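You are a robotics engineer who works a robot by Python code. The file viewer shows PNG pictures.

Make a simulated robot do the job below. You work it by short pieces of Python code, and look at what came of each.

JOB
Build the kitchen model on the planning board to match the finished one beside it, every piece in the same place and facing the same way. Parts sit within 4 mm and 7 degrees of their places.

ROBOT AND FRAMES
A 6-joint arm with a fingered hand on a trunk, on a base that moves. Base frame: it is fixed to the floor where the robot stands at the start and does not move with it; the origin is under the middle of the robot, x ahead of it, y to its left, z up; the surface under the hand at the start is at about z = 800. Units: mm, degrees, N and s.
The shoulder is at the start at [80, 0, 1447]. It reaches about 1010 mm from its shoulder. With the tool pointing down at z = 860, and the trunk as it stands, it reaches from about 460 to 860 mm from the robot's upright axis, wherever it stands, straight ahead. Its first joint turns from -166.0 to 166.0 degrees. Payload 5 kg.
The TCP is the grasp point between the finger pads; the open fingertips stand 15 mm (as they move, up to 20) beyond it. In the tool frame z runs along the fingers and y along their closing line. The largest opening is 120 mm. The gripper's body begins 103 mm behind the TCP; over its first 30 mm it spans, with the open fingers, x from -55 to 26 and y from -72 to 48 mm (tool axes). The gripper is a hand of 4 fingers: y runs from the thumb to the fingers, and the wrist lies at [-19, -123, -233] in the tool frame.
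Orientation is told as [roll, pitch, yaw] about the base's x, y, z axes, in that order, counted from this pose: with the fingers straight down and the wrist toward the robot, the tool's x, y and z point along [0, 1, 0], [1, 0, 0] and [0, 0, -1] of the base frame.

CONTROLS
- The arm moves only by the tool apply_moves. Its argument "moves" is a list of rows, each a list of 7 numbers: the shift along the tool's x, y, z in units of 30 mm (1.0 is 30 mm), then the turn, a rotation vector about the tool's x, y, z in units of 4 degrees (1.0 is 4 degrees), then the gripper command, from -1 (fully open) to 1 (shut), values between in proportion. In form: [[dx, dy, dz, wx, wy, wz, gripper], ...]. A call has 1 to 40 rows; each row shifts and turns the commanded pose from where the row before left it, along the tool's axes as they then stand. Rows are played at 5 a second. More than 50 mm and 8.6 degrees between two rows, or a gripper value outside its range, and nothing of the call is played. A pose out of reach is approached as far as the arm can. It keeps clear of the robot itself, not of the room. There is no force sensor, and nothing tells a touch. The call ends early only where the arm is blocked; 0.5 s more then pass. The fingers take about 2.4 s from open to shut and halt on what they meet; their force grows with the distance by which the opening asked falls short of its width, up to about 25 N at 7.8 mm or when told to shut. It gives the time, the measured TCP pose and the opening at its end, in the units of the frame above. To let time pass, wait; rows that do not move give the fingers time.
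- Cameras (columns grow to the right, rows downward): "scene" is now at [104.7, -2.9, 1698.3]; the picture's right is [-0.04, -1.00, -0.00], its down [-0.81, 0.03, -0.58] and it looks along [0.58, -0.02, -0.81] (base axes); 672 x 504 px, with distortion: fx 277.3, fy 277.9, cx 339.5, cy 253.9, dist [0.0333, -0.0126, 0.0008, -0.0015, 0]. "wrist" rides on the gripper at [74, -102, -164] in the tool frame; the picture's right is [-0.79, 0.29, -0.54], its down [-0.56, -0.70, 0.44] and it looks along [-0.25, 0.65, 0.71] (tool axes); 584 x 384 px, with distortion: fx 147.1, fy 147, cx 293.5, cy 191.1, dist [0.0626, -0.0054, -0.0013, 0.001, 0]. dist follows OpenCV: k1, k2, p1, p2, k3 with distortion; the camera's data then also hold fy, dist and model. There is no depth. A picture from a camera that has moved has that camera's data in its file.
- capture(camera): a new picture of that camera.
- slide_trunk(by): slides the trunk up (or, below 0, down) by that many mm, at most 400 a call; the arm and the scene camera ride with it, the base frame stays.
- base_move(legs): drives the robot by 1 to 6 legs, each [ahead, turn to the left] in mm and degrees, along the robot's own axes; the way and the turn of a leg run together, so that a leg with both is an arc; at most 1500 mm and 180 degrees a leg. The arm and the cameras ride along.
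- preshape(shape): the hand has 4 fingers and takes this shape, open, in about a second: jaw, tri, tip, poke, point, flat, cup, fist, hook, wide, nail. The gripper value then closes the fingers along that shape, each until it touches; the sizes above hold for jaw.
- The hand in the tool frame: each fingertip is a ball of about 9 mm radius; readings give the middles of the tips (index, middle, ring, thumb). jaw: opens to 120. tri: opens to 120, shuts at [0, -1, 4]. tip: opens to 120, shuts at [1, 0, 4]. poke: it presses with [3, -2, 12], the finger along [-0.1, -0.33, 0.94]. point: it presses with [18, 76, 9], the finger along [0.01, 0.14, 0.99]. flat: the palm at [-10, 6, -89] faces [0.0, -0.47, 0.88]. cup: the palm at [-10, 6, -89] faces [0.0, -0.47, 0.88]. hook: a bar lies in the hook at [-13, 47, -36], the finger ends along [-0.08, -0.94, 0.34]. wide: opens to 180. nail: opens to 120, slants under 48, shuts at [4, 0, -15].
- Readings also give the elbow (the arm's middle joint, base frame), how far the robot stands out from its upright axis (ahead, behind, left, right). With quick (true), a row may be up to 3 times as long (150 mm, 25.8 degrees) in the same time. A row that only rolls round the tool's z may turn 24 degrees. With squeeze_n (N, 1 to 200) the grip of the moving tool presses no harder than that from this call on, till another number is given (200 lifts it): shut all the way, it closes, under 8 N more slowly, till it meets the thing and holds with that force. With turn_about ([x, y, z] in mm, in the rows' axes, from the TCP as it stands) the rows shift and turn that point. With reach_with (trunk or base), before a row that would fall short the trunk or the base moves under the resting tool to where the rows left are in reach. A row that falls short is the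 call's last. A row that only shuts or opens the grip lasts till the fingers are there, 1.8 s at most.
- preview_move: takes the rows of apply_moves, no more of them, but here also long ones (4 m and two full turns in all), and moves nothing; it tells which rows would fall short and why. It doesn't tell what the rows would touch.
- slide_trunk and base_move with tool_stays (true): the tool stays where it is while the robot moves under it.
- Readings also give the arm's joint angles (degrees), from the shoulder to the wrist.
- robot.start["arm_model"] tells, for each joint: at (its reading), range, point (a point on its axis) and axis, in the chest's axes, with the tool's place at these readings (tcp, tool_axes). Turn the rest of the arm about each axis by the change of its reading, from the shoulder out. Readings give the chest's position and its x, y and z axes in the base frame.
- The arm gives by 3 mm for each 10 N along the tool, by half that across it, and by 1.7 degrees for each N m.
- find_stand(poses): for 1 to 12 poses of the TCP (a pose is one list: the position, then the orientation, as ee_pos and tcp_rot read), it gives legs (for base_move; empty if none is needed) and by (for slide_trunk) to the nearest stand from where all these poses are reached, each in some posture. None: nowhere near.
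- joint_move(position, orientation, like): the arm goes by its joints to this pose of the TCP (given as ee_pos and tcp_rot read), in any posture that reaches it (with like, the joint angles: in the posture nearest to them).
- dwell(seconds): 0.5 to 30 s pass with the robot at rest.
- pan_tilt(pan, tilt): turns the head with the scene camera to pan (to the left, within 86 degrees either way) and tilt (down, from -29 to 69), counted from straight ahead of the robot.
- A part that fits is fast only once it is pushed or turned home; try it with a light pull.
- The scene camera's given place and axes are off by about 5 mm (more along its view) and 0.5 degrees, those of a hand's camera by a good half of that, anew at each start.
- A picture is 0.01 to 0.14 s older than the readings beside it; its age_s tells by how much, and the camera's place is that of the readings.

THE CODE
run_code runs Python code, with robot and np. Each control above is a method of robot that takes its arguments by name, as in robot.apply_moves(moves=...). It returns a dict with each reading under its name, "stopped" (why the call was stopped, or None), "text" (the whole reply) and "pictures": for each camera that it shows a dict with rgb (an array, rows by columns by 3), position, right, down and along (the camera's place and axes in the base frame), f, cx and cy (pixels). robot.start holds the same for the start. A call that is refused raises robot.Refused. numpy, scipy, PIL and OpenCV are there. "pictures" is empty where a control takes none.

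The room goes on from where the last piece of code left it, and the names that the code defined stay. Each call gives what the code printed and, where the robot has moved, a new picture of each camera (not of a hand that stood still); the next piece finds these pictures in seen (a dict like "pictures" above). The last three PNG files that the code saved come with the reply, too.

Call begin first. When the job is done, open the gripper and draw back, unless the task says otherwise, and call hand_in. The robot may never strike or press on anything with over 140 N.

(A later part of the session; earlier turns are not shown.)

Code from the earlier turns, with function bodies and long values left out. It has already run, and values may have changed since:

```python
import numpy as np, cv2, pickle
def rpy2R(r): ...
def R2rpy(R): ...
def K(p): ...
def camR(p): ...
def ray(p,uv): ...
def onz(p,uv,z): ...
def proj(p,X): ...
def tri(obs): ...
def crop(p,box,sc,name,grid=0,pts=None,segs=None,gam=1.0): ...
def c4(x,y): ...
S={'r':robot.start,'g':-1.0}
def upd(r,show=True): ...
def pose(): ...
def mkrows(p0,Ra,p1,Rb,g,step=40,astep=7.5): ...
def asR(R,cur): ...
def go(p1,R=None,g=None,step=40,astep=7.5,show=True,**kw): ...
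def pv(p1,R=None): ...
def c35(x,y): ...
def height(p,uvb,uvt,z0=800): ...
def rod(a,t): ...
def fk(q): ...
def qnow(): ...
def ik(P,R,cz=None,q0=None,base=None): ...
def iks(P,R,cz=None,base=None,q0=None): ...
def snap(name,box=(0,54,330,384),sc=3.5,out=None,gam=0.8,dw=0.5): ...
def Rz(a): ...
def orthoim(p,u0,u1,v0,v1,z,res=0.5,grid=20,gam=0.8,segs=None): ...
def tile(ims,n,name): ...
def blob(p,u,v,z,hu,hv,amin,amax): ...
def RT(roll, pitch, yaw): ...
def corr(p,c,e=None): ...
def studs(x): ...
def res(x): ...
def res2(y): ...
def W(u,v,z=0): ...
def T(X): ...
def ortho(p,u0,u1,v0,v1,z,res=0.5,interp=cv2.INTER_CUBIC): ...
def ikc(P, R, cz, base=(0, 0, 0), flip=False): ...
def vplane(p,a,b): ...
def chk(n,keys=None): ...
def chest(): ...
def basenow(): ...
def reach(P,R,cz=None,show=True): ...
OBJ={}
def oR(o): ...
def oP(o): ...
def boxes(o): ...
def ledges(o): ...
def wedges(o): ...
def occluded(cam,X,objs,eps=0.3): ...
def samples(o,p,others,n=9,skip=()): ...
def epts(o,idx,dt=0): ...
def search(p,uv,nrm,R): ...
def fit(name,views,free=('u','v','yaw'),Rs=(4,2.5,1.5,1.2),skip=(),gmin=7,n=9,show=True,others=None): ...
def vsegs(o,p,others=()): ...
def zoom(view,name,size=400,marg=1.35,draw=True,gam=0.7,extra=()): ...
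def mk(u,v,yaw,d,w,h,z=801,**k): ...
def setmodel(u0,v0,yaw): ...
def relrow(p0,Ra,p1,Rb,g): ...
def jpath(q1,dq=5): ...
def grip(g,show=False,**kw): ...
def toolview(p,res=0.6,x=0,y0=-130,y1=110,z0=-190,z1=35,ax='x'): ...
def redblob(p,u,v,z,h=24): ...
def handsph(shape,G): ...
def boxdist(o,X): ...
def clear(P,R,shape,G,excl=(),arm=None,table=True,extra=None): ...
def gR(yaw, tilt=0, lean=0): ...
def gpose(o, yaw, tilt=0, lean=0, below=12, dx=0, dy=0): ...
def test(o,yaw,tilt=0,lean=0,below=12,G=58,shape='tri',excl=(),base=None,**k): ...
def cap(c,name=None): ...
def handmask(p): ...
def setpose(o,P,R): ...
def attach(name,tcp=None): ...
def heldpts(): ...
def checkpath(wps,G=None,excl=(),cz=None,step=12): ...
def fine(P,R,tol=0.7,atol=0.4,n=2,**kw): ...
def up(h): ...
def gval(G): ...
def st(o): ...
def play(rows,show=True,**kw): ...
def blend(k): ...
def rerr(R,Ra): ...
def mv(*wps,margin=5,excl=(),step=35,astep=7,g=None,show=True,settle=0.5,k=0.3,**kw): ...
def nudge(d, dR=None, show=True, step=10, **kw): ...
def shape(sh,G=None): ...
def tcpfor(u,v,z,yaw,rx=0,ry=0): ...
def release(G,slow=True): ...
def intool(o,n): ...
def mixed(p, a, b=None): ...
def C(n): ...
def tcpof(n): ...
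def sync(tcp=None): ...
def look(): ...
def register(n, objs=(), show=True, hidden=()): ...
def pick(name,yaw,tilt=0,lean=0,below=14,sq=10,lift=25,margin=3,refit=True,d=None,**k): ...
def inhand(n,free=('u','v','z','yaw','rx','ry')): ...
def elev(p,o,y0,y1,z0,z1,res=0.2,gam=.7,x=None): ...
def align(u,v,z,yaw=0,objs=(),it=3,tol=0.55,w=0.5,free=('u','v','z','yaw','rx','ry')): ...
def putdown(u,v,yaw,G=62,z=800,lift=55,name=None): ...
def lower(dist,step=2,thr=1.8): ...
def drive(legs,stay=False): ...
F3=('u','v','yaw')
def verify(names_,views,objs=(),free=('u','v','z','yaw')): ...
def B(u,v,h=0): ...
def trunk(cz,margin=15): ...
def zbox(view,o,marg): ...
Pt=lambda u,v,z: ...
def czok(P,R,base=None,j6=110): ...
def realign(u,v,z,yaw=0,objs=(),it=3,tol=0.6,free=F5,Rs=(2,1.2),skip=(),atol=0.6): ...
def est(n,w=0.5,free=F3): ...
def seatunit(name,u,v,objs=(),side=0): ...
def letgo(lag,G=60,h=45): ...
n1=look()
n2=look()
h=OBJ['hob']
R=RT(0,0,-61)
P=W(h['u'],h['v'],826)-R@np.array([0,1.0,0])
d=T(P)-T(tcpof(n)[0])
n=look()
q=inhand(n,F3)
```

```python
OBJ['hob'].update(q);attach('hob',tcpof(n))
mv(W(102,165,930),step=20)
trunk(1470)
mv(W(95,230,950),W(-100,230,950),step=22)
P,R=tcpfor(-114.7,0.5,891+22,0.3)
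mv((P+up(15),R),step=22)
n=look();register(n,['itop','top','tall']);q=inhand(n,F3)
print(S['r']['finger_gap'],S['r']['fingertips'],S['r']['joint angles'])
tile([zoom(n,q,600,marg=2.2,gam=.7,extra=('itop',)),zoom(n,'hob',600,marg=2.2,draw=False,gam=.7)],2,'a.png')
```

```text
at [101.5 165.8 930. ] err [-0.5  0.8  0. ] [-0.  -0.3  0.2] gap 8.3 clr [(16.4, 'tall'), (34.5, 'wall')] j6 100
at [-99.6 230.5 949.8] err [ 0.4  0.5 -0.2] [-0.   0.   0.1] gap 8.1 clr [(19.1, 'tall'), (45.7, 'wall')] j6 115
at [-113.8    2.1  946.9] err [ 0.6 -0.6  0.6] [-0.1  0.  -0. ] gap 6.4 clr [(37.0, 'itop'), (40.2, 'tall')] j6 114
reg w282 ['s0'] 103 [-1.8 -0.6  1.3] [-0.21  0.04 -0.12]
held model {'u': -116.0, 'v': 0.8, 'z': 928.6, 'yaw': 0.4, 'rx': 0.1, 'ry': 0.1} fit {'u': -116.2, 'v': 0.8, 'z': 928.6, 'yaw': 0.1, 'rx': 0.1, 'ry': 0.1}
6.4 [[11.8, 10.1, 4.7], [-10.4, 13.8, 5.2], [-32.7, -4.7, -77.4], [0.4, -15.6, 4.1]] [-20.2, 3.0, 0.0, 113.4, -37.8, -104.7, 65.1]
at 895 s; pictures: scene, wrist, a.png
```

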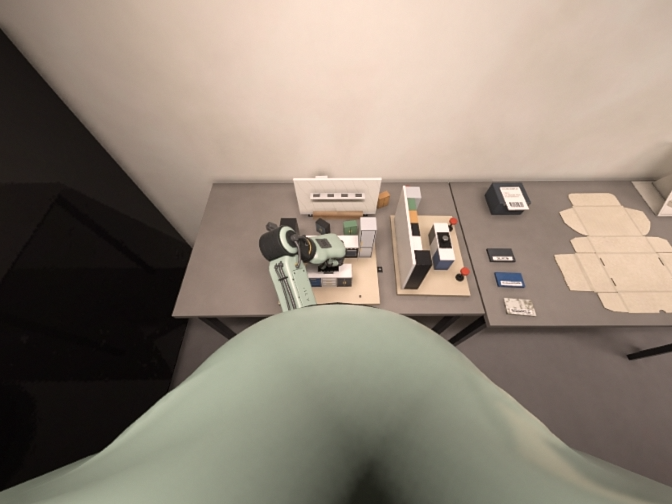

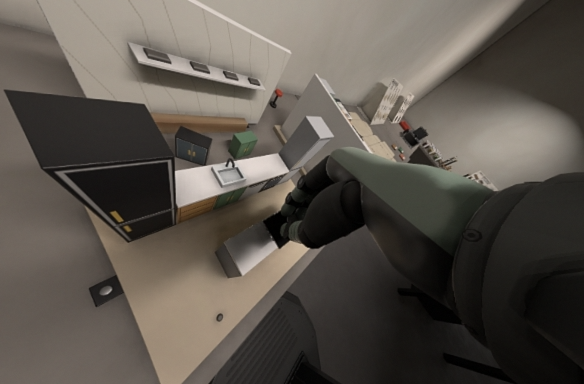

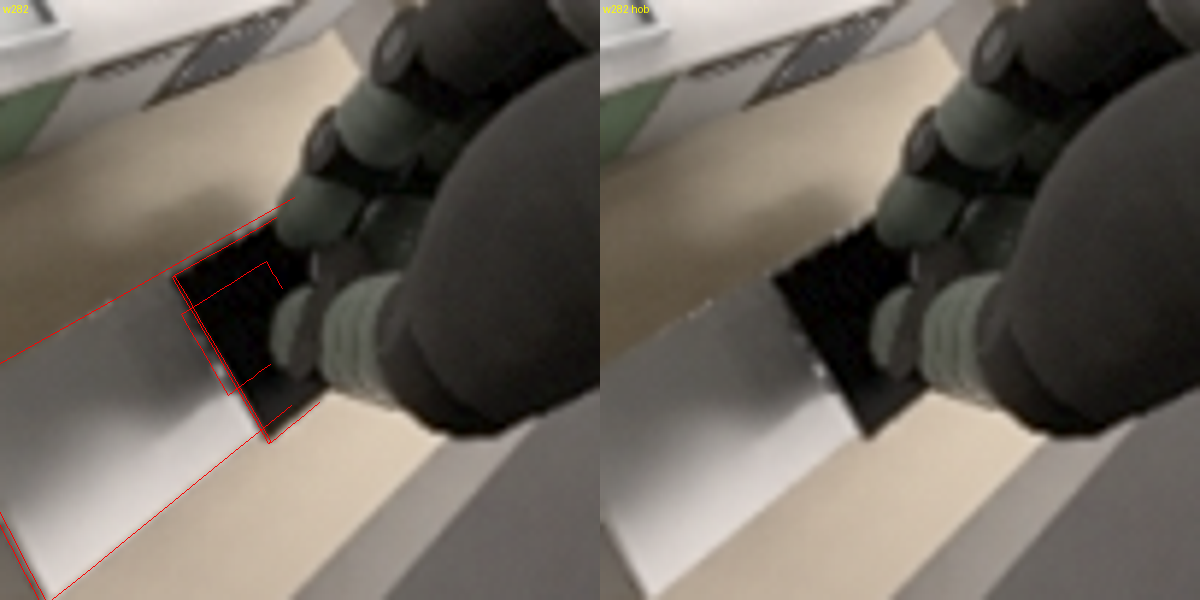

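```python
nudge([1.2,-0.3,-26],step=10)
n,e=align(-114.8,0.5,902,0.3,objs=['itop','top','tall'],free=F3)
zoom(n,'hob',600,marg=2.2,gam=.7,extra=('itop',)).save('a.png')
lag=lower(e['z']-891+1.5,step=2.2,thr=1.7)
n=look();register(n,['itop','top','tall']);q=inhand(n,F3);print(S['r']['finger_gap'],S['r']['fingertips'])
tile([zoom(n,q,600,marg=2.2,gam=.7,extra=('itop',)),zoom(n,'hob',600,marg=2.2,draw=False,gam=.7)],2,'b.png')
```

```text
nudge [-112.7    2.3  920.6] err [0.3 0.  0.1] [-0.1  0.  -0. ] gap 6.1
  est {'u': -113.7, 'v': 1.2, 'z': 902.2, 'yaw': 0.9, 'rx': 0.2, 'ry': 0.1} fit-model [0.9, 0.1, 0.0, 0.8, 0.0, 0.0]
  est {'u': -115.2, 'v': 0.1, 'z': 902.1, 'yaw': 0.5, 'rx': 0.2, 'ry': 0.1} fit-model [-0.1, 0.1, 0.0, 0.9, 0.0, 0.0]
  lowered (travel, lag) [(-2.6, -0.4), (-4.8, -0.4), (-7.6, -1.0), (-8.6, 0.2), (-8.5, 2.5)]
reg w285 ['s0'] 82 [-0.7 -1.7  1.3] [-0.34  0.11 -0.31]
held model {'u': -114.9, 'v': 0.4, 'z': 894.0, 'yaw': 0.0, 'rx': 0.5, 'ry': 0.0} fit {'u': -114.7, 'v': 0.5, 'z': 894.0, 'yaw': 1.2, 'rx': 0.5, 'ry': 0.0}
7.1 [[12.1, 10.5, 5.4], [-10.8, 15.0, 5.2], [-32.7, -4.7, -77.4], [0.4, -15.0, 3.8]]
at 902 s; pictures: scene, wrist, a.png, b.png
```

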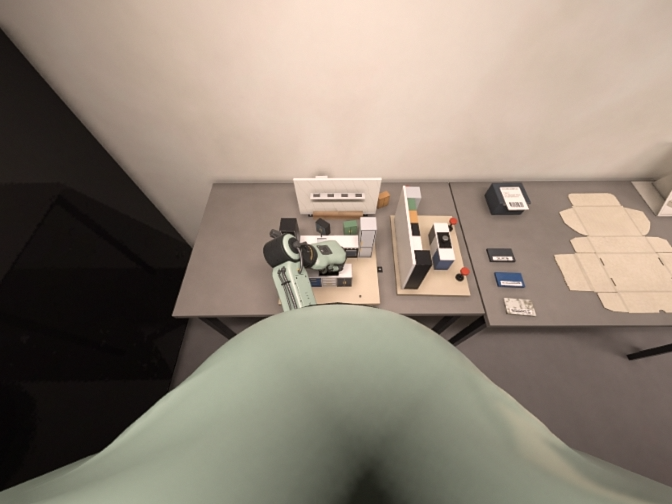

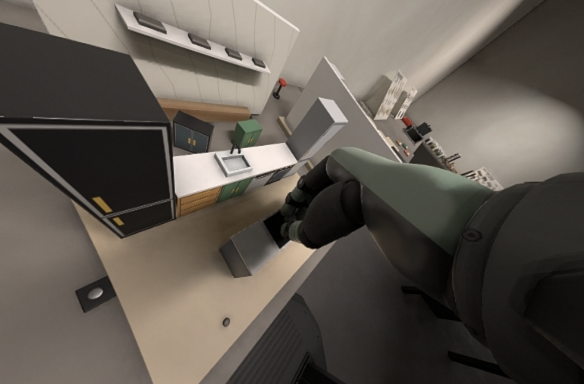

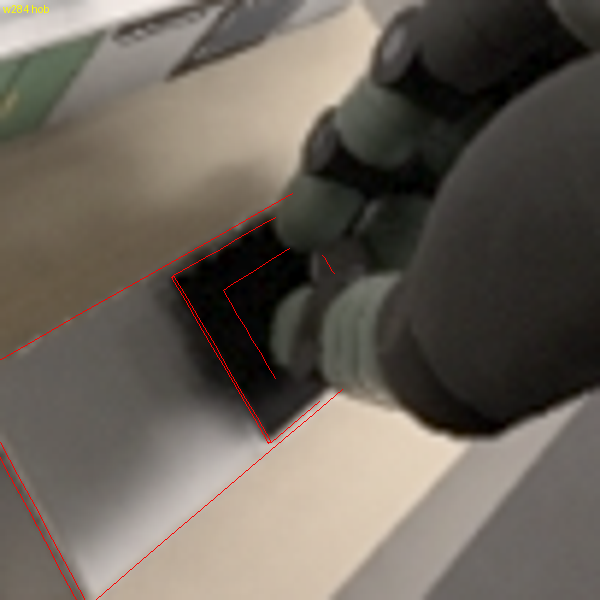

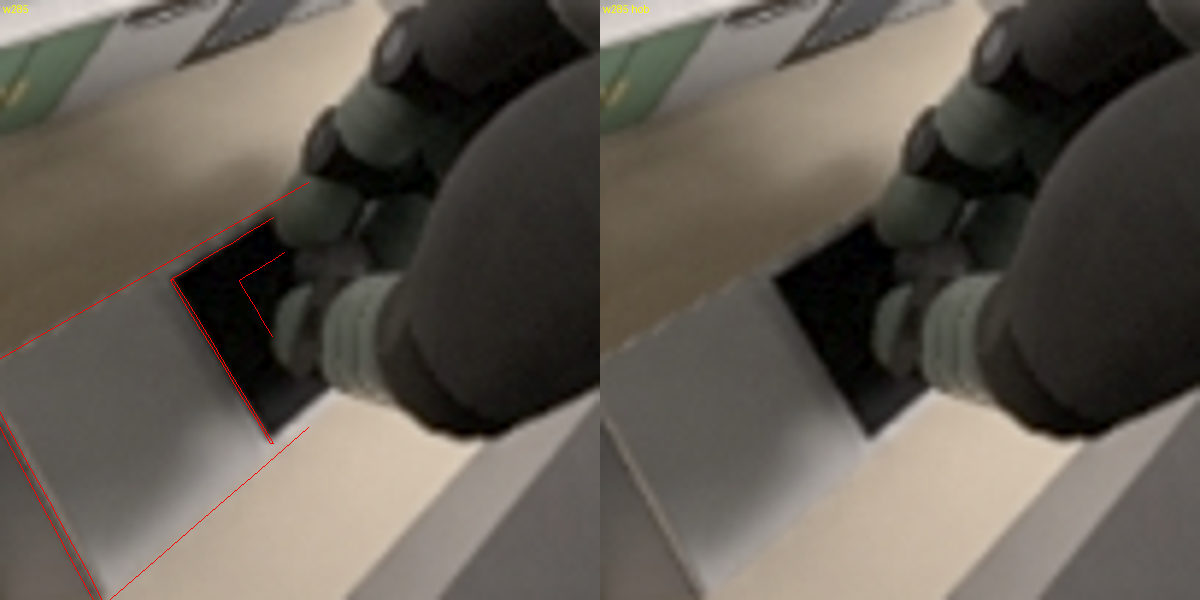

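```python
n1=letgo(lag,G=38,h=45)
OBJ['hob'].update(z=891,rx=0,ry=0)
mv((W(-125,-60,965),RT(0,0,0)),step=25);n2=look()
mv((W(-150,-20,945),RT(0,0,0)),step=25);n3=look()
for n in(n1,n2,n3): register(n,['itop','top','tall'])
q=dict(OBJ['hob']);fit(q,[n1,n2,n3],('u','v','z','yaw','rx','ry'),Rs=(2,1.2),n=17,others=[b for k,b in OBJ.items() if k!='hob'])
tile([zoom(n,'hob',500,marg=1.6,draw=False) for n in(n1,n2,n3)]+[orthoim(C(n),-160,-70,-45,45,892.3,0.18,grid=10,gam=.6) for n in(n1,n2,n3)],3,'a.png')
```

```text
at [-124.7  -58.4  964.8] err [ 0.3  1.6 -0.2] [-0.   0.1  0. ] gap 37.3 clr [(42.4, 'fridge'), (48.9, 'hob')] j6 103
at [-150.4  -19.7  945.1] err [-0.4  0.3  0.1] [ 0.   0.2 -0.1] gap 37.3 clr [(38.2, 'hob'), (39.5, 'itop')] j6 83
reg w286 ['s0'] 97 [-1.4 -0.2  1.6] [-0.23  0.1  -0.11]
reg w287 ['s0', 's1'] 105 [-0.1 -0.5  0.6] [ 0.05 -0.01  0.01]
reg w288 ['s0', 's1'] 85 [-0.1 -0.3  0.7] [0.01 0.03 0.01]
 {'u': -114.2, 'v': 0.2, 'z': 892.9, 'yaw': 1.2, 'rx': 1.1, 'ry': 1.5} n 255 views 3 med 0.14
at 912 s; pictures: scene, wrist, a.png
```

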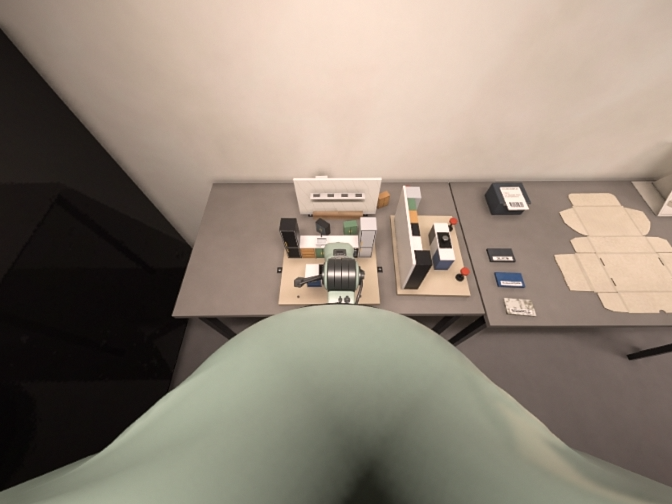

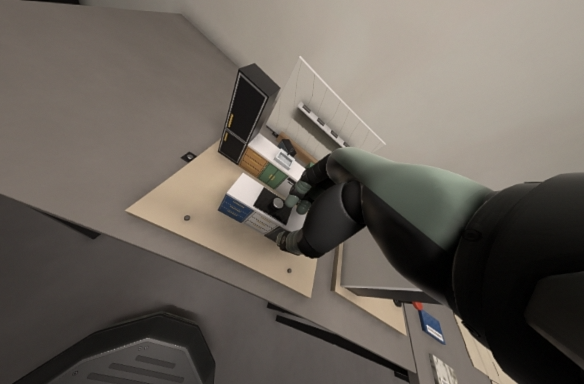

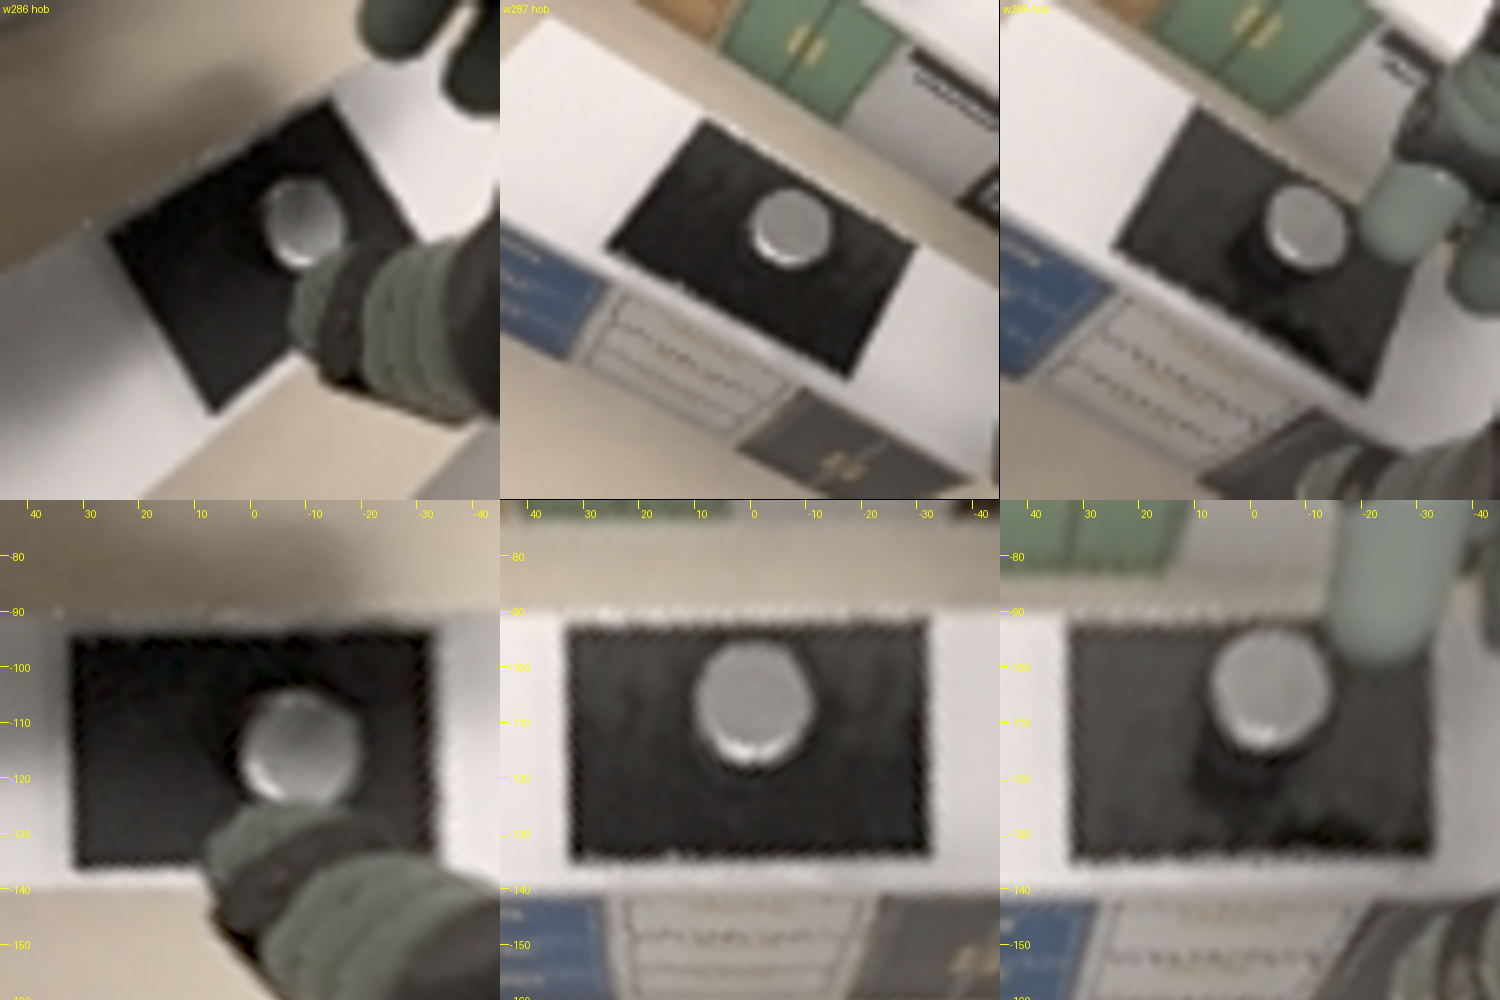

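```python
MV=['w1','w2','w30','w31','w32','w33']
oth=[b for k,b in OBJ.items() if k in('mwall','mfridge','mtall','mcabs')]
mh=dict(OBJ['hob']);mh.update(u=-0.8,v=-399.3,z=891,yaw=88.6)
fit(mh,MV,('u','v','z','yaw'),Rs=(2,1.2),n=17,others=oth)
mi=dict(OBJ['itop']);mi.update(u=-0.8,v=-399.3,z=886,yaw=88.6,hole=0)
fit(mi,MV,('u','v','z','yaw'),Rs=(2.5,1.2),n=17,others=oth)
hh=dict(OBJ['hob']);fit(hh,[n1,n2,n3],('u','v','z','yaw'),Rs=(2,1.2),n=17,others=[])
ii=dict(OBJ['itop'],hole=0);fit(ii,[n1,n2,n3],('u','v','z','yaw'),Rs=(2,1.2),n=17,others=[])
def potc(n,u,v,z):
    a,U,V=ortho(C(n),u-16,u+16,v-16,v+16,z,0.2);g=a.astype(float).mean(2)
    m=(g>0.5*(np.median(g[60:100,60:100])+np.percentile(g,15)))&(np.hypot(U-u,V-v)<12.5)
    return proj(C(n),W(U[m].mean(),V[m].mean(),z))
for views,u,v in ((['w1','w30','w31','w32','w33'],-1,-399.3),([n1,n2,n3],-114.5,0.2)):
    X,r=tri([(C(n),potc(n,u,v,908.5)) for n in views]);print(T(X).round(1),r)
```

```text
{'u': -1.3, 'v': -399.5, 'z': 893.8, 'yaw': 88.3} n 594 views 6 med 0.33
 {'u': -2.0, 'v': -399.6, 'z': 887.9, 'yaw': 88.6} n 499 views 6 med 0.32
 {'u': -114.4, 'v': 0.2, 'z': 893.1, 'yaw': 1.1} n 270 views 3 med 0.22
 {'u': -114.5, 'v': 0.6, 'z': 886.8, 'yaw': 0.5} n 185 views 3 med 0.24
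[  -1.7 -399.5  907.8] [1.1, 0.3, 0.6, 1.1, 1.1]
[-115.8    1.2  909.9] [0.5, 0.5, 0.3]
at 912 s; pictures: none, as the robot has not moved
```

```python
OBJ['hob'].update(u=-114.4,v=0.2,z=892.5,yaw=1.1)
OBJ['pot']=dict(u=-114.4,v=0.2,z=893,yaw=0,d=20,w=20,h=17)
for bu in (-634,-530):
  print('base',bu)
  for nm in('dcab','gcab'):
    for yw,tl,ln,G,sh in [(0,0,0,40,'tri'),(0,0,10,40,'tri'),(0,0,-10,40,'tri'),(-90,0,0,62,'tip'),(90,0,0,62,'tip'),(-90,15,0,62,'tip'),(90,-15,0,62,'tip')]:
        test(nm,yw,tl,ln,below=10,G=G,shape=sh,base=B(bu,-34))
```

```text
base -634
dcab (0, 0, 0) tri clear [(-1.3, 'wall'), (19.1, 'tall'), (31.3, 'top')] cz (1200, 1550)
dcab (0, 0, 10) tri clear [(-6.9, 'wall'), (29.1, 'gcab'), (31.9, 'rack')] cz (1200, 1550)
dcab (0, 0, -10) tri clear [(-6.8, 'tall'), (9.2, 'wall'), (23.7, 'top')] cz (1250, 1550)
dcab (-90, 0, 0) tip clear [(-0.8, 'wall'), (21.1, 'sink'), (21.4, 'top')] cz None
dcab (90, 0, 0) tip clear [(-7.3, 'wall'), (27.9, 'top'), (29.6, 'dish')] cz (1300, 1500)
dcab (-90, 15, 0) tip clear [(1.8, 'sink'), (8.0, 'wall'), (8.3, 'top')] cz None
dcab (90, -15, 0) tip clear [(4.4, 'wall'), (16.0, 'sink'), (17.4, 'top')] cz (1200, 1550)
gcab (0, 0, 0) tri clear [(-12.8, 'fridge'), (-3.1, 'wall'), (14.3, 'top')] cz (1200, 1550)
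gcab (0, 0, 10) tri clear [(-11.4, 'wall'), (15.5, 'fridge'), (22.4, 'top')] cz (1250, 1550)
gcab (0, 0, -10) tri clear [(-32.9, 'fridge'), (5.0, 'top'), (6.0, 'oven')] cz (1200, 1550)
gcab (-90, 0, 0) tip clear [(5.6, 'wall'), (13.5, 'dcab'), (21.8, 'fridge')] cz (1250, 1500)
gcab (90, 0, 0) tip clear [(11.0, 'wall'), (19.7, 'dcab'), (25.7, 'fridge')] cz (1300, 1300)
gcab (-90, 15, 0) tip clear [(-6.9, 'fridge'), (15.6, 'dcab'), (20.1, 'top')] cz (1250, 1550)
gcab (90, -15, 0) tip clear [(17.8, 'fridge'), (20.9, 'dcab'), (31.6, 'wall')] cz (1300, 1450)
base -530
dcab (0, 0, 0) tri clear [(-1.3, 'wall'), (19.1, 'tall'), (31.3, 'top')] cz (1300, 1550)
dcab (0, 0, 10) tri clear [(-6.9, 'wall'), (29.1, 'gcab'), (31.9, 'rack')] cz (1300, 1550)
dcab (0, 0, -10) tri clear [(-6.8, 'tall'), (9.2, 'wall'), (23.7, 'top')] cz (1350, 1550)
dcab (-90, 0, 0) tip clear [(-0.8, 'wall'), (21.1, 'sink'), (21.4, 'top')] cz (1450, 1450)
dcab (90, 0, 0) tip clear [(-7.3, 'wall'), (27.9, 'top'), (29.6, 'dish')] cz (1350, 1550)
dcab (-90, 15, 0) tip clear [(1.8, 'sink'), (8.0, 'wall'), (8.3, 'top')] cz (1450, 1500)
dcab (90, -15, 0) tip clear [(4.4, 'wall'), (16.0, 'sink'), (17.4, 'top')] cz (1300, 1550)
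gcab (0, 0, 0) tri clear [(-12.8, 'fridge'), (-3.1, 'wall'), (14.3, 'top')] cz (1250, 1550)
gcab (0, 0, 10) tri clear [(-11.4, 'wall'), (15.5, 'fridge'), (22.4, 'top')] cz (1300, 1550)
gcab (0, 0, -10) tri clear [(-32.9, 'fridge'), (5.0, 'top'), (6.0, 'oven')] cz (1250, 1550)
gcab (-90, 0, 0) tip clear [(5.6, 'wall'), (13.5, 'dcab'), (21.8, 'fridge')] cz (1350, 1550)
gcab (90, 0, 0) tip clear [(11.0, 'wall'), (19.7, 'dcab'), (25.7, 'fridge')] cz (1400, 1500)
gcab (-90, 15, 0) tip clear [(-6.9, 'fridge'), (15.6, 'dcab'), (20.1, 'top')] cz (1300, 1550)
gcab (90, -15, 0) tip clear [(17.8, 'fridge'), (20.9, 'dcab'), (31.6, 'wall')] cz (1400, 1550)
at 912 s; pictures: none, as the robot has not moved
```

```python
def best(nm,opts,below=10,top=6,bases=(-634,-530)):
    out=[]
    for yw,tl,ln,G,sh in opts:
        P,R=gpose(OBJ[nm],yw,tl,ln,below);c=clear(P,R,sh,G,(nm,))
        out.append((c[0][0],yw,tl,ln,G,sh))
    out.sort(reverse=True)
    for c,yw,tl,ln,G,sh in out[:top]:
        for bu in bases: test(nm,yw,tl,ln,below=below,G=G,shape=sh,base=B(bu,-34))
opts=[(yw,tl,ln,38 if yw==0 else 60,sh) for yw in(0,-90,90) for tl in range(-30,31,10) for ln in(-8,0,8) for sh in(('tri','tip') if yw==0 else ('tip',))]
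print('now')
for nm in('dcab','gcab'): best(nm,opts,top=4,bases=(-530,))
w0=dict(OBJ['wall']);OBJ['wall'].update(u=28.9,v=0,z=807,ry=0)
print('wall in slot')
for nm in('dcab','gcab'): best(nm,opts,top=5,bases=(-530,))
OBJ['wall']=w0
```

```text
now
dcab (0, 20, 0) tip clear [(19.5, 'gcab'), (19.7, 'wall'), (20.2, 'tall')] cz (1250, 1550)
dcab (0, 20, 0) tri clear [(17.2, 'wall'), (19.5, 'gcab'), (20.2, 'tall')] cz (1250, 1550)
dcab (0, 20, 8) tip clear [(11.6, 'wall'), (14.3, 'gcab'), (27.5, 'top')] cz (1250, 1550)
dcab (0, 30, 0) tri clear [(10.9, 'sink'), (11.3, 'gcab'), (14.1, 'top')] cz (1250, 1550)
gcab (90, -10, 0) tip clear [(19.2, 'fridge'), (21.4, 'dcab'), (24.9, 'wall')] cz (1400, 1550)
gcab (90, -10, -8) tip clear [(18.3, 'mwall'), (23.1, 'wall'), (24.4, 'dcab')] cz (1400, 1500)
gcab (-90, 0, 8) tip clear [(12.6, 'wall'), (20.7, 'dcab'), (22.9, 'fridge')] cz (1400, 1550)
gcab (90, 0, 0) tip clear [(11.0, 'wall'), (20.6, 'dcab'), (25.7, 'fridge')] cz (1400, 1500)
wall in slot
dcab (0, -30, 8) tip clear [(33.3, 'wall'), (33.9, 'table'), (34.9, 'rack')] cz (1400, 1550)
dcab (-90, -20, -8) tip clear [(30.9, 'rack'), (31.3, 'wall'), (32.4, 'table')] cz None
dcab (0, -20, 8) tri clear [(28.9, 'wall'), (29.6, 'rack'), (30.4, 'table')] cz (1400, 1550)
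dcab (0, -20, 8) tip clear [(28.9, 'wall'), (34.0, 'table'), (36.3, 'rack')] cz (1400, 1550)
dcab (90, 20, 8) tip clear [(28.7, 'wall'), (30.8, 'gcab'), (32.8, 'table')] cz (1400, 1550)
gcab (90, 10, -8) tip clear [(23.1, 'dcab'), (25.1, 'mwall'), (32.4, 'table')] cz (1400, 1400)
gcab (90, 20, -8) tip clear [(22.5, 'dcab'), (32.4, 'table'), (32.7, 'mwall')] cz None
gcab (90, 30, -8) tip clear [(21.9, 'dcab'), (32.4, 'table'), (37.8, 'mwall')] cz None
gcab (90, 0, -8) tip clear [(21.1, 'mwall'), (23.8, 'dcab'), (31.5, 'mcabs')] cz (1400, 1450)
gcab (90, 0, 0) tip clear [(20.3, 'wall'), (20.6, 'dcab'), (25.7, 'fridge')] cz (1400, 1500)
at 912 s; pictures: none, as the robot has not moved
```

```python
w0=dict(OBJ['wall']);OBJ['wall'].update(u=28.9,v=0,z=807,ry=0)
def tj(o,yw,tl,ln,below,G,sh,bu,excl=()):
    P,R=gpose(o,yw,tl,ln,below);ok=czok(P,R,B(bu,-34))
    print((round(o['u']),round(o['v']),round(o['z'])),(yw,tl,ln),bu,clear(P,R,sh,G,excl)[:2],[(cz,int(q[1]),int(q[3]),int(q[4])) for cz,q,p in ok[::2]])
for bu in(-634,-530):
  for v in(76.5,-76.5):
    for yw,tl in((-90,25),(-90,35),(90,-25),(90,-35)):
        tj(dict(u=10.7,v=v,z=946,yaw=0,d=27,w=50,h=58),yw,tl,0,3.5,58,'tip',bu)
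for u,v in((0,300),(120,280),(110,100),(110,-60)):
    for yw,tl in((-90,25),(90,-25)):
        tj(dict(u=u,v=v,z=800,yaw=0,d=27,w=50,h=58),yw,tl,0,3.5,58,'tip',-530,excl=('dcab','gcab'))
OBJ['wall']=w0
```

```text
(11, 76, 946) (-90, 25, 0) -634 [(-2.7, 'tall'), (3.9, 'wall')] [(1450, 21, -46, -108), (1550, 18, -44, -97)]
(11, 76, 946) (-90, 35, 0) -634 [(-2.8, 'tall'), (3.9, 'wall')] [(1400, 19, -51, -106), (1500, 14, -48, -96)]
(11, 76, 946) (90, -25, 0) -634 [(-2.9, 'tall'), (3.9, 'wall')] [(1350, 27, 39, -107), (1450, 19, 37, -95), (1550, 15, 37, -83)]
(11, 76, 946) (90, -35, 0) -634 [(-2.9, 'tall'), (4.0, 'wall')] [(1300, 26, 39, -105), (1400, 17, 38, -93), (1500, 11, -141, 81)]
(11, -76, 946) (-90, 25, 0) -634 [(-2.4, 'fridge'), (3.9, 'wall')] [(1400, 18, -42, -105), (1500, 12, -40, -94)]
(11, -76, 946) (-90, 35, 0) -634 [(-2.3, 'fridge'), (3.9, 'wall')] [(1300, 21, -45, -108), (1400, 12, -43, -97), (1500, 7, -42, -85)]
(11, -76, 946) (90, -25, 0) -634 [(-2.7, 'fridge'), (3.9, 'wall')] [(1400, 26, 46, -109), (1500, 20, 43, -98)]
(11, -76, 946) (90, -35, 0) -634 [(-2.8, 'fridge'), (4.0, 'wall')] [(1350, 24, 49, -107), (1450, 17, 46, -97), (1550, 13, 46, -86)]
(11, 76, 946) (-90, 25, 0) -530 [(-2.7, 'tall'), (3.9, 'wall')] [(1550, 5, -45, -105)]
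(11, 76, 946) (-90, 35, 0) -530 [(-2.8, 'tall'), (3.9, 'wall')] [(1450, 4, -53, -108), (1550, 1, -49, -98)]
(11, 76, 946) (90, -25, 0) -530 [(-2.9, 'tall'), (3.9, 'wall')] [(1400, 10, 39, -107), (1500, 3, 37, -93)]
(11, 76, 946) (90, -35, 0) -530 [(-2.9, 'tall'), (4.0, 'wall')] [(1350, 9, 39, -105), (1450, 0, 38, -91), (1550, -4, 39, -77)]
(11, -76, 946) (-90, 25, 0) -530 [(-2.4, 'fridge'), (3.9, 'wall')] [(1450, 1, -43, -104), (1550, -3, -41, -92)]
(11, -76, 946) (-90, 35, 0) -530 [(-2.3, 'fridge'), (3.9, 'wall')] [(1350, 4, -47, -108), (1450, -4, -44, -95), (1550, -8, -44, -82)]
(11, -76, 946) (90, -25, 0) -530 [(-2.7, 'fridge'), (3.9, 'wall')] [(1500, 7, 45, -105)]
(11, -76, 946) (90, -35, 0) -530 [(-2.8, 'fridge'), (4.0, 'wall')] [(1400, 9, 51, -109), (1500, 2, 48, -98)]
(0, 300, 800) (-90, 25, 0) -530 [(44.5, 'table'), (83.9, 'tall')] [(1450, 28, -40, -105), (1550, 38, -38, -85)]
(0, 300, 800) (90, -25, 0) -530 [(44.3, 'table'), (46.7, 'tall')] [(1200, 21, 21, -101), (1300, 12, 20, -86), (1400, 7, 21, -71), (1500, 6, 25, -56)]
(120, 280, 800) (-90, 25, 0) -530 [(44.5, 'table'), (77.6, 'wall')] [(1350, 39, -43, -105), (1450, 43, -41, -89)]
(120, 280, 800) (90, -25, 0) -530 [(4.2, 'tall'), (20.1, 'wall')] [(1200, 31, 26, -95), (1300, 25, 26, -83), (1400, 21, 27, -69), (1500, 21, 32, -54)]
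(110, 100, 800) (-90, 25, 0) -530 [(-26.9, 'wall'), (-26.5, 'tall')] [(1350, 20, -45, -104), (1450, 19, -43, -93), (1550, 22, -44, -79)]
(110, 100, 800) (90, -25, 0) -530 [(-11.2, 'wall'), (11.2, 'tall')] [(1200, 26, 38, -107), (1300, 19, 36, -95), (1400, 14, 36, -82), (1500, 14, -140, 69)]
(110, -60, 800) (-90, 25, 0) -530 [(-35.9, 'wall'), (-5.5, 'fridge')] [(1250, 18, -43, -107), (1350, 12, -41, -96), (1450, 10, -41, -83), (1550, 12, -44, -70)]
(110, -60, 800) (90, -25, 0) -530 [(-13.1, 'fridge'), (-11.3, 'wall')] [(1250, 25, 45, -109), (1350, 19, 43, -98), (1450, 17, 42, -87), (1550, 19, 44, -73)]
at 912 s; pictures: none, as the robot has not moved
```

```python
test('dcab',0,20,0,below=11,G=40);test('gcab',90,-10,0,below=10,G=60,shape='tip')
grip(gval(40))
P,R=gpose(OBJ['dcab'],0,20,0,11)
mv(W(-100,0,1040),(W(90,20,1040),R),step=30)
print(checkpath([(P+up(45),R)]),checkpath([(P+up(190),R),(P,R)],excl=('dcab',)))
mv((P+up(120),R));n1=look()
mv((P+up(45),R),step=20);n2=look()
for n in(n1,n2): register(n,['top','tall'])
fit('dcab',[n1,n2],F3,Rs=(3,2,1.2),n=13)
print(S['r']['joint angles'])
tile([zoom(n1,'dcab',500),zoom(n2,'dcab',500)],2,'a.png')
```

```text
dcab (0, 20, 0) tri clear [(17.4, 'wall'), (18.9, 'gcab'), (19.2, 'tall')] cz (1200, 1550)
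gcab (90, -10, 0) tip clear [(19.2, 'fridge'), (21.4, 'dcab'), (24.9, 'wall')] cz (1300, 1400)
at [  90.2   19.6 1039.6] err [ 0.2 -0.4 -0.4] [ 0.2 -0.  -0.1] gap 38.8 clr [(31.0, 'pot'), (47.2, 'hob')] j6 98
([(7.1, 'wall'), (23.8, 'dcab'), (29.4, 'sink')], None, 82) ([(7.4, 'wall'), (18.9, 'gcab'), (19.2, 'tall')], None, 83)
at [ 99.9  25.9 971.9] err [-2.3 -0.5  0.7] [ 0.1  0.1 -0.1] gap 38.8 clr [(31.8, 'wall'), (53.1, 'tall')] j6 81
at [102.3  25.5 895.9] err [ 0.1 -0.8 -0.3] [0.2 0.1 0. ] gap 38.8 clr [(7.1, 'wall'), (23.8, 'dcab')] j6 71
reg w289 [] 52 [ 0.   0.3 -0.8] [-0.07  0.08 -0.05]
reg w290 [] 33 [0.2 0.7 0.6] [-0.05 -0.16 -0.09]
dcab {'u': 103.2, 'v': 27.7, 'yaw': -38.7} n 100 views 2 med 0.08
[-7.0, 17.6, 0.0, 82.0, -16.0, -61.3, 55.6]
at 919 s; pictures: scene, wrist, a.png
```

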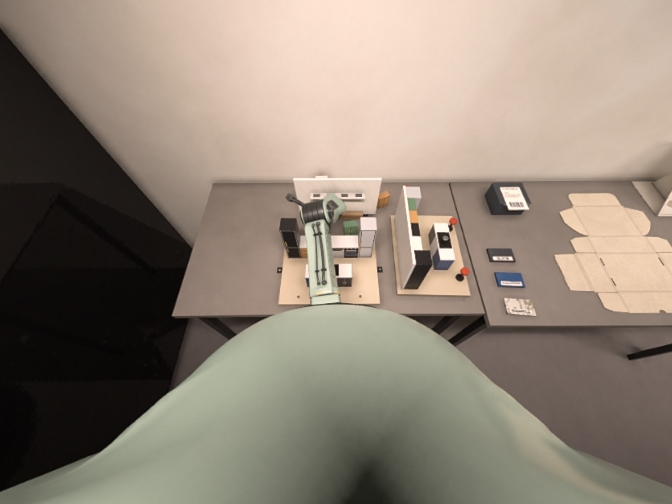

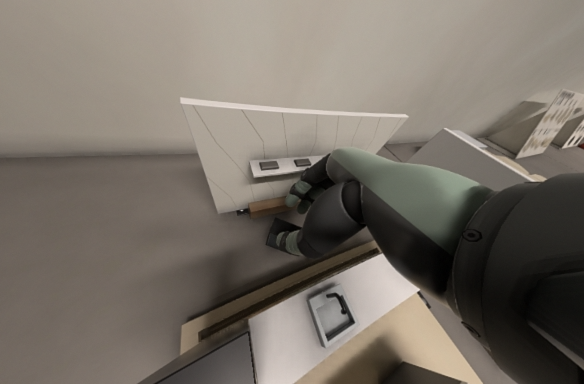

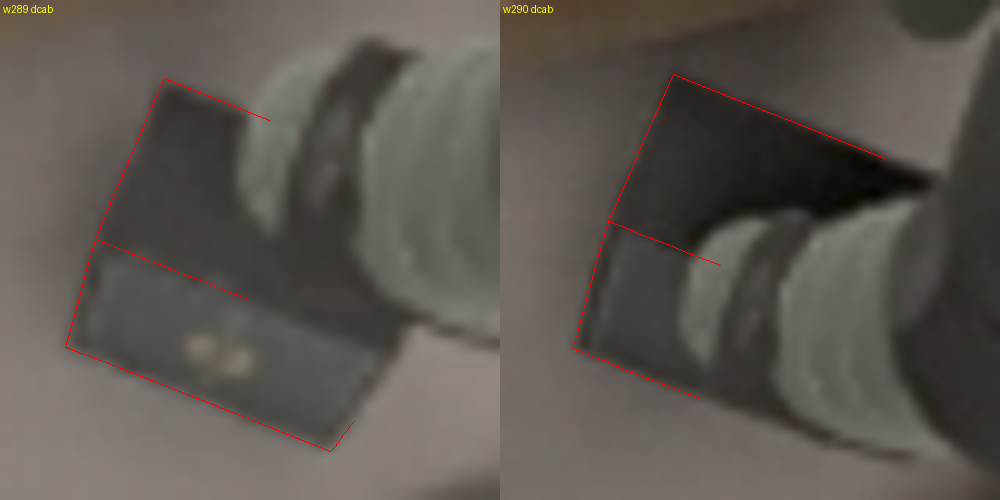

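```python
n=pick('dcab',0,20,0,below=11,sq=8,lift=25,refit=False,margin=4,d=[-8,0,25])
zoom(n,'dcab',600,marg=1.6).save('a.png')
```

```text
at [101.7  26.1 852.2] err [-1.2  0.2  1. ] [0.2 0.2 0.2] gap 38.8 clr [(4.4, 'dcab'), (9.9, 'wall')] j6 59
dcab {'u': 102.7, 'v': 27.4, 'yaw': -37.3} n 39 views 1 med 0.07
gap 23.6 tips [[12.2, 20.5, 4.8], [-10.7, 20.5, 4.6], [-33.0, -6.6, -76.1], [0.3, -21.2, 2.7]] in tool [0.  0.4 4.3]
nudge [ 94.5  25.6 875.6] err [-0.1 -0.3 -0.9] [0.1 0.2 0.1] gap 23.7
held model {'u': 95.3, 'v': 26.8, 'z': 823.9, 'yaw': -37.3, 'rx': 0.0, 'ry': -0.0} free fit {'u': 94.7, 'v': 26.6, 'z': 821.7, 'yaw': -38.6, 'rx': -0.3, 'ry': 1.4}
at 924 s; pictures: scene, wrist, a.png
```

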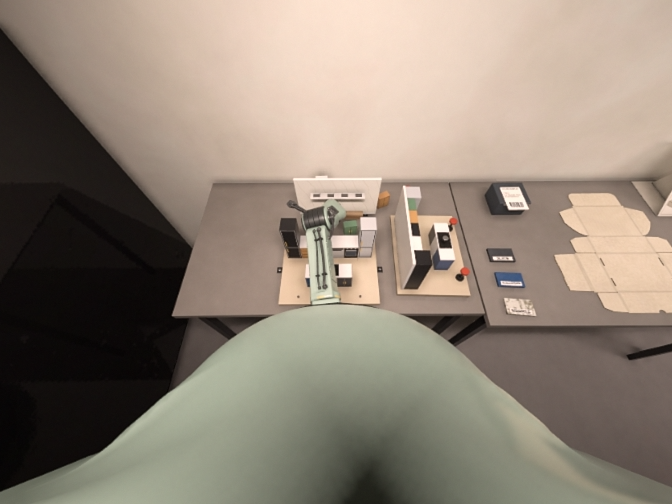

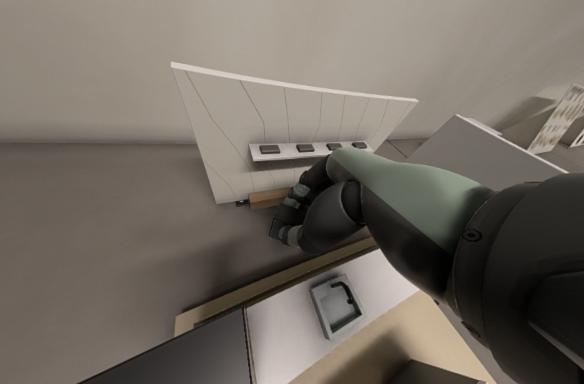

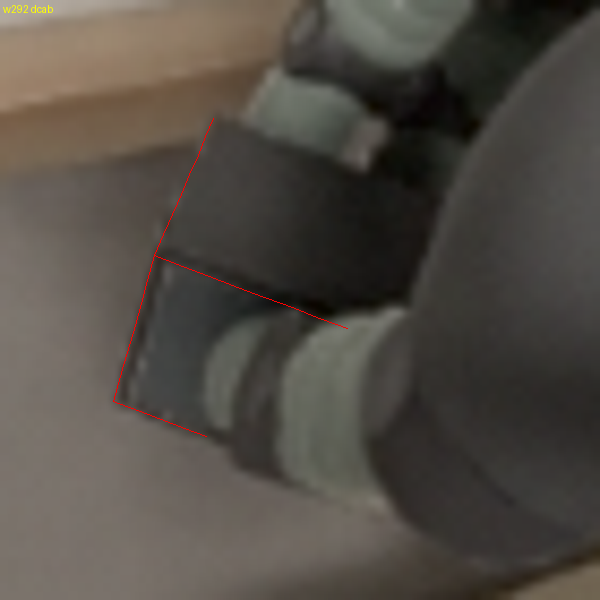

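```python
mv(W(85,27,920),W(80,30,1075),step=28)
P,R=tcpfor(-30,300,800,0)
mv((np.r_[P[:2],1075],R),step=30)
mv((P+up(40),R),step=30)
n=putdown(-30,300,0,G=42,lift=50)
print(st('dcab'))
zoom(n,'dcab',600,marg=1.6).save('a.png')
```

```text
at [  79.2   31.4 1074. ] err [-0.8  1.4 -1. ] [0.1 0.2 0.1] gap 23.2 clr [(20.7, 'sink'), (21.6, 'wall')] j6 90
at [ -29.8  299.3 1074.2] err [ 0.7  0.8 -0.8] [-0.1  0.1 -0.3] gap 22.1 clr [(30.1, 'tall'), (80.2, 'wall')] j6 90
at [-28.7 300.3 889.7] err [ 1.7  1.8 -1.4] [-0.1 -0.3 -0.2] gap 22.0 clr [(40.0, 'table'), (51.6, 'tall')] j6 87
  est {'u': -28.9, 'v': 297.7, 'z': 804.5, 'yaw': -0.6, 'rx': -0.2, 'ry': -0.3} fit-model [0.4, -0.2, 0.0, -0.6, 0.0, 0.0]
  lowered (travel, lag) [(-2.7, -0.5), (-4.5, -0.1), (-6.7, -0.1)]
dcab {'u': -27.9, 'v': 298.6, 'yaw': -1.4} n 48 views 1 med 0.04
{'u': -27.9, 'v': 298.6, 'z': 800, 'yaw': -1.4, 'rx': 0, 'ry': 0}
at 941 s; pictures: scene, wrist, a.png
```

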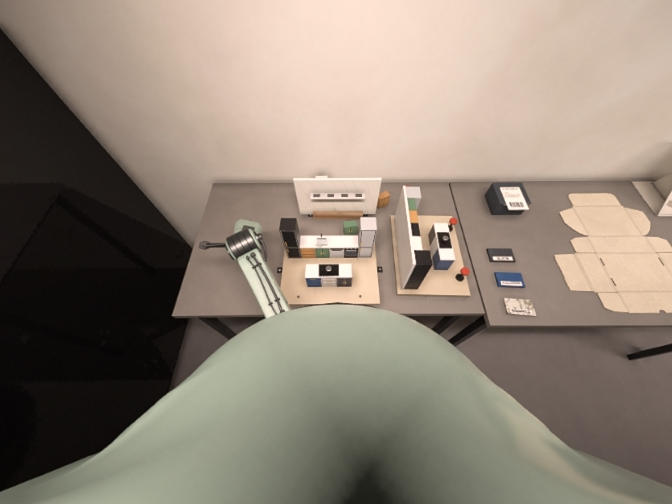

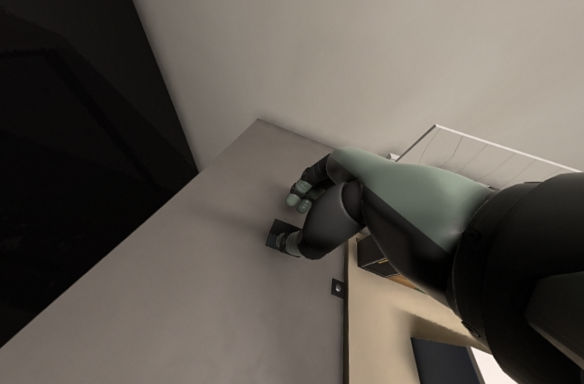

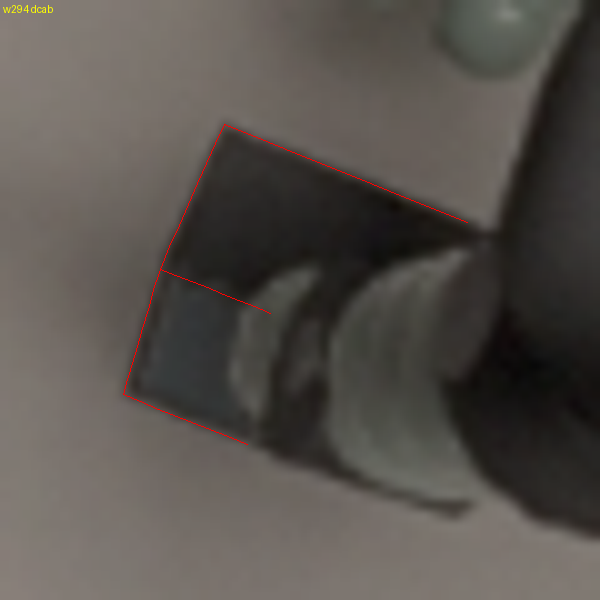

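```python
nudge([0,0,30],step=15)
opts=[(yw,tl,ln,38 if yw==0 else 60,sh) for yw in(0,-90,90) for tl in range(-40,41,10) for ln in(-16,-8,0,8,16) for sh in(('tri','tip') if yw==0 else ('tip',))]
best('gcab',opts,top=10,bases=(-634,))
```

```text
nudge [-30.  298.  930.3] err [0.2 0.1 0.1] [-0.1 -0.2 -0.2] gap 41.2
gcab (90, -10, 0) tip clear [(19.2, 'fridge'), (24.9, 'wall'), (37.9, 'table')] cz (1300, 1400)
gcab (-90, 0, 16) tip clear [(19.0, 'wall'), (23.3, 'fridge'), (27.3, 'table')] cz (1300, 1500)
gcab (90, -10, -8) tip clear [(18.3, 'mwall'), (23.1, 'wall'), (27.8, 'mcabs')] cz (1300, 1350)
gcab (-90, 0, 8) tip clear [(12.6, 'wall'), (22.9, 'fridge'), (32.6, 'table')] cz (1300, 1500)
gcab (90, 0, 0) tip clear [(11.0, 'wall'), (25.7, 'fridge'), (38.0, 'table')] cz (1300, 1300)
gcab (90, -10, 16) tip clear [(11.0, 'fridge'), (27.2, 'table'), (28.1, 'wall')] cz (1300, 1450)
gcab (90, 0, 8) tip clear [(9.3, 'wall'), (20.6, 'fridge'), (32.6, 'table')] cz (1300, 1350)
gcab (0, -30, 0) tip clear [(9.2, 'top'), (9.6, 'wall'), (11.0, 'dish')] cz (1200, 1550)
gcab (90, 0, -8) tip clear [(9.0, 'wall'), (21.1, 'mwall'), (31.5, 'mcabs')] cz (1250, 1250)
gcab (90, 0, 16) tip clear [(8.2, 'wall'), (26.7, 'fridge'), (27.3, 'table')] cz (1300, 1400)
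at 942 s; pictures: scene, wrist
```

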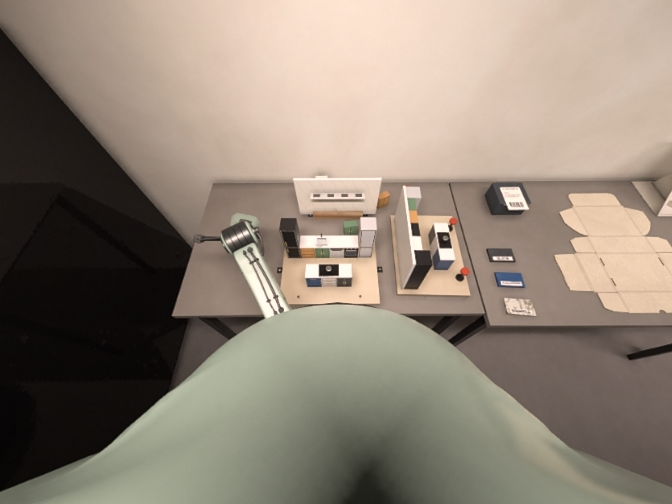

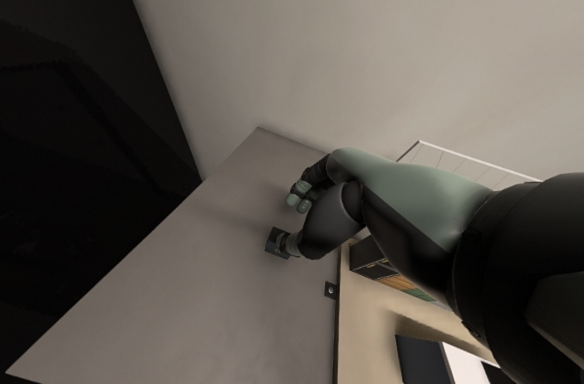

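```python
for bu in(-634,-580,-530):
    print(bu);test('wall',0,0,0,below=18,G=30,base=B(bu,-34));test(dict(OBJ['wall'],u=29,v=0,z=807,ry=0),0,0,0,below=18,G=30,base=B(bu,-34))
    for dz in(0,100,200):
        P,R=gpose(OBJ['gcab'],90,-10,0,10);print('   g',dz,[(cz,int(q[4])) for cz,q,p in czok(P+up(dz),R,B(bu,-34))])
for n in('w291','w292'): register(n,['top','tall'])
VV=['w289','w290','w291','w292','w282','w285']
q=dict(OBJ['wall']);fit(q,VV,('u','v','z','yaw','ry','shelf','sd','sw'),Rs=(2.5,1.5,1.2),n=15,others=[b for k,b in OBJ.items() if k!='wall'])
tile([orthoim(C(n),140,195,-140,80,939,0.16,grid=10) for n in ['w289','w290','w292','w282']],1,'a.png')
```

```text
-634
wall (0, 0, 0) tri clear [(114.9, 'room'), (126.9, 'gcab'), (127.5, 'fridge')] cz (1200, 1550)
 (0, 0, 0) tri clear [(47.5, 'sink'), (69.1, 'fridge'), (79.2, 'top')] cz (1300, 1550)
   g 0 [(1300, -104), (1350, -98), (1400, -89)]
   g 100 [(1400, -104), (1450, -98), (1500, -89)]
   g 200 [(1500, -104), (1550, -98)]
-580
wall (0, 0, 0) tri clear [(114.9, 'room'), (126.9, 'gcab'), (127.5, 'fridge')] cz (1250, 1550)
 (0, 0, 0) tri clear [(47.5, 'sink'), (69.1, 'fridge'), (79.2, 'top')] cz (1350, 1550)
   g 0 [(1350, -106), (1400, -100), (1450, -92), (1500, -81)]
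   g 100 [(1450, -106), (1500, -100), (1550, -92)]
   g 200 [(1550, -106)]
-530
wall (0, 0, 0) tri clear [(114.9, 'room'), (126.9, 'gcab'), (127.5, 'fridge')] cz (1300, 1550)
 (0, 0, 0) tri clear [(47.5, 'sink'), (69.1, 'fridge'), (79.2, 'top')] cz (1350, 1550)
   g 0 [(1400, -105), (1450, -99), (1500, -91), (1550, -81)]
   g 100 [(1500, -105), (1550, -99)]
   g 200 []
reg w291 [] 17 [ 0.4 -0.   0. ] [ 0.03 -0.01 -0.16]
reg w292 [] 26 [0.1 0.1 0.8] [ 0.05  0.07 -0.03]
 {'u': 192.7, 'v': -29.5, 'z': 812.5, 'yaw': 0.4, 'ry': -3.0, 'shelf': 124.9, 'sd': 26.1, 'sw': 199.3} n 809 views 6 med 0.22
at 942 s; pictures: a.png
```

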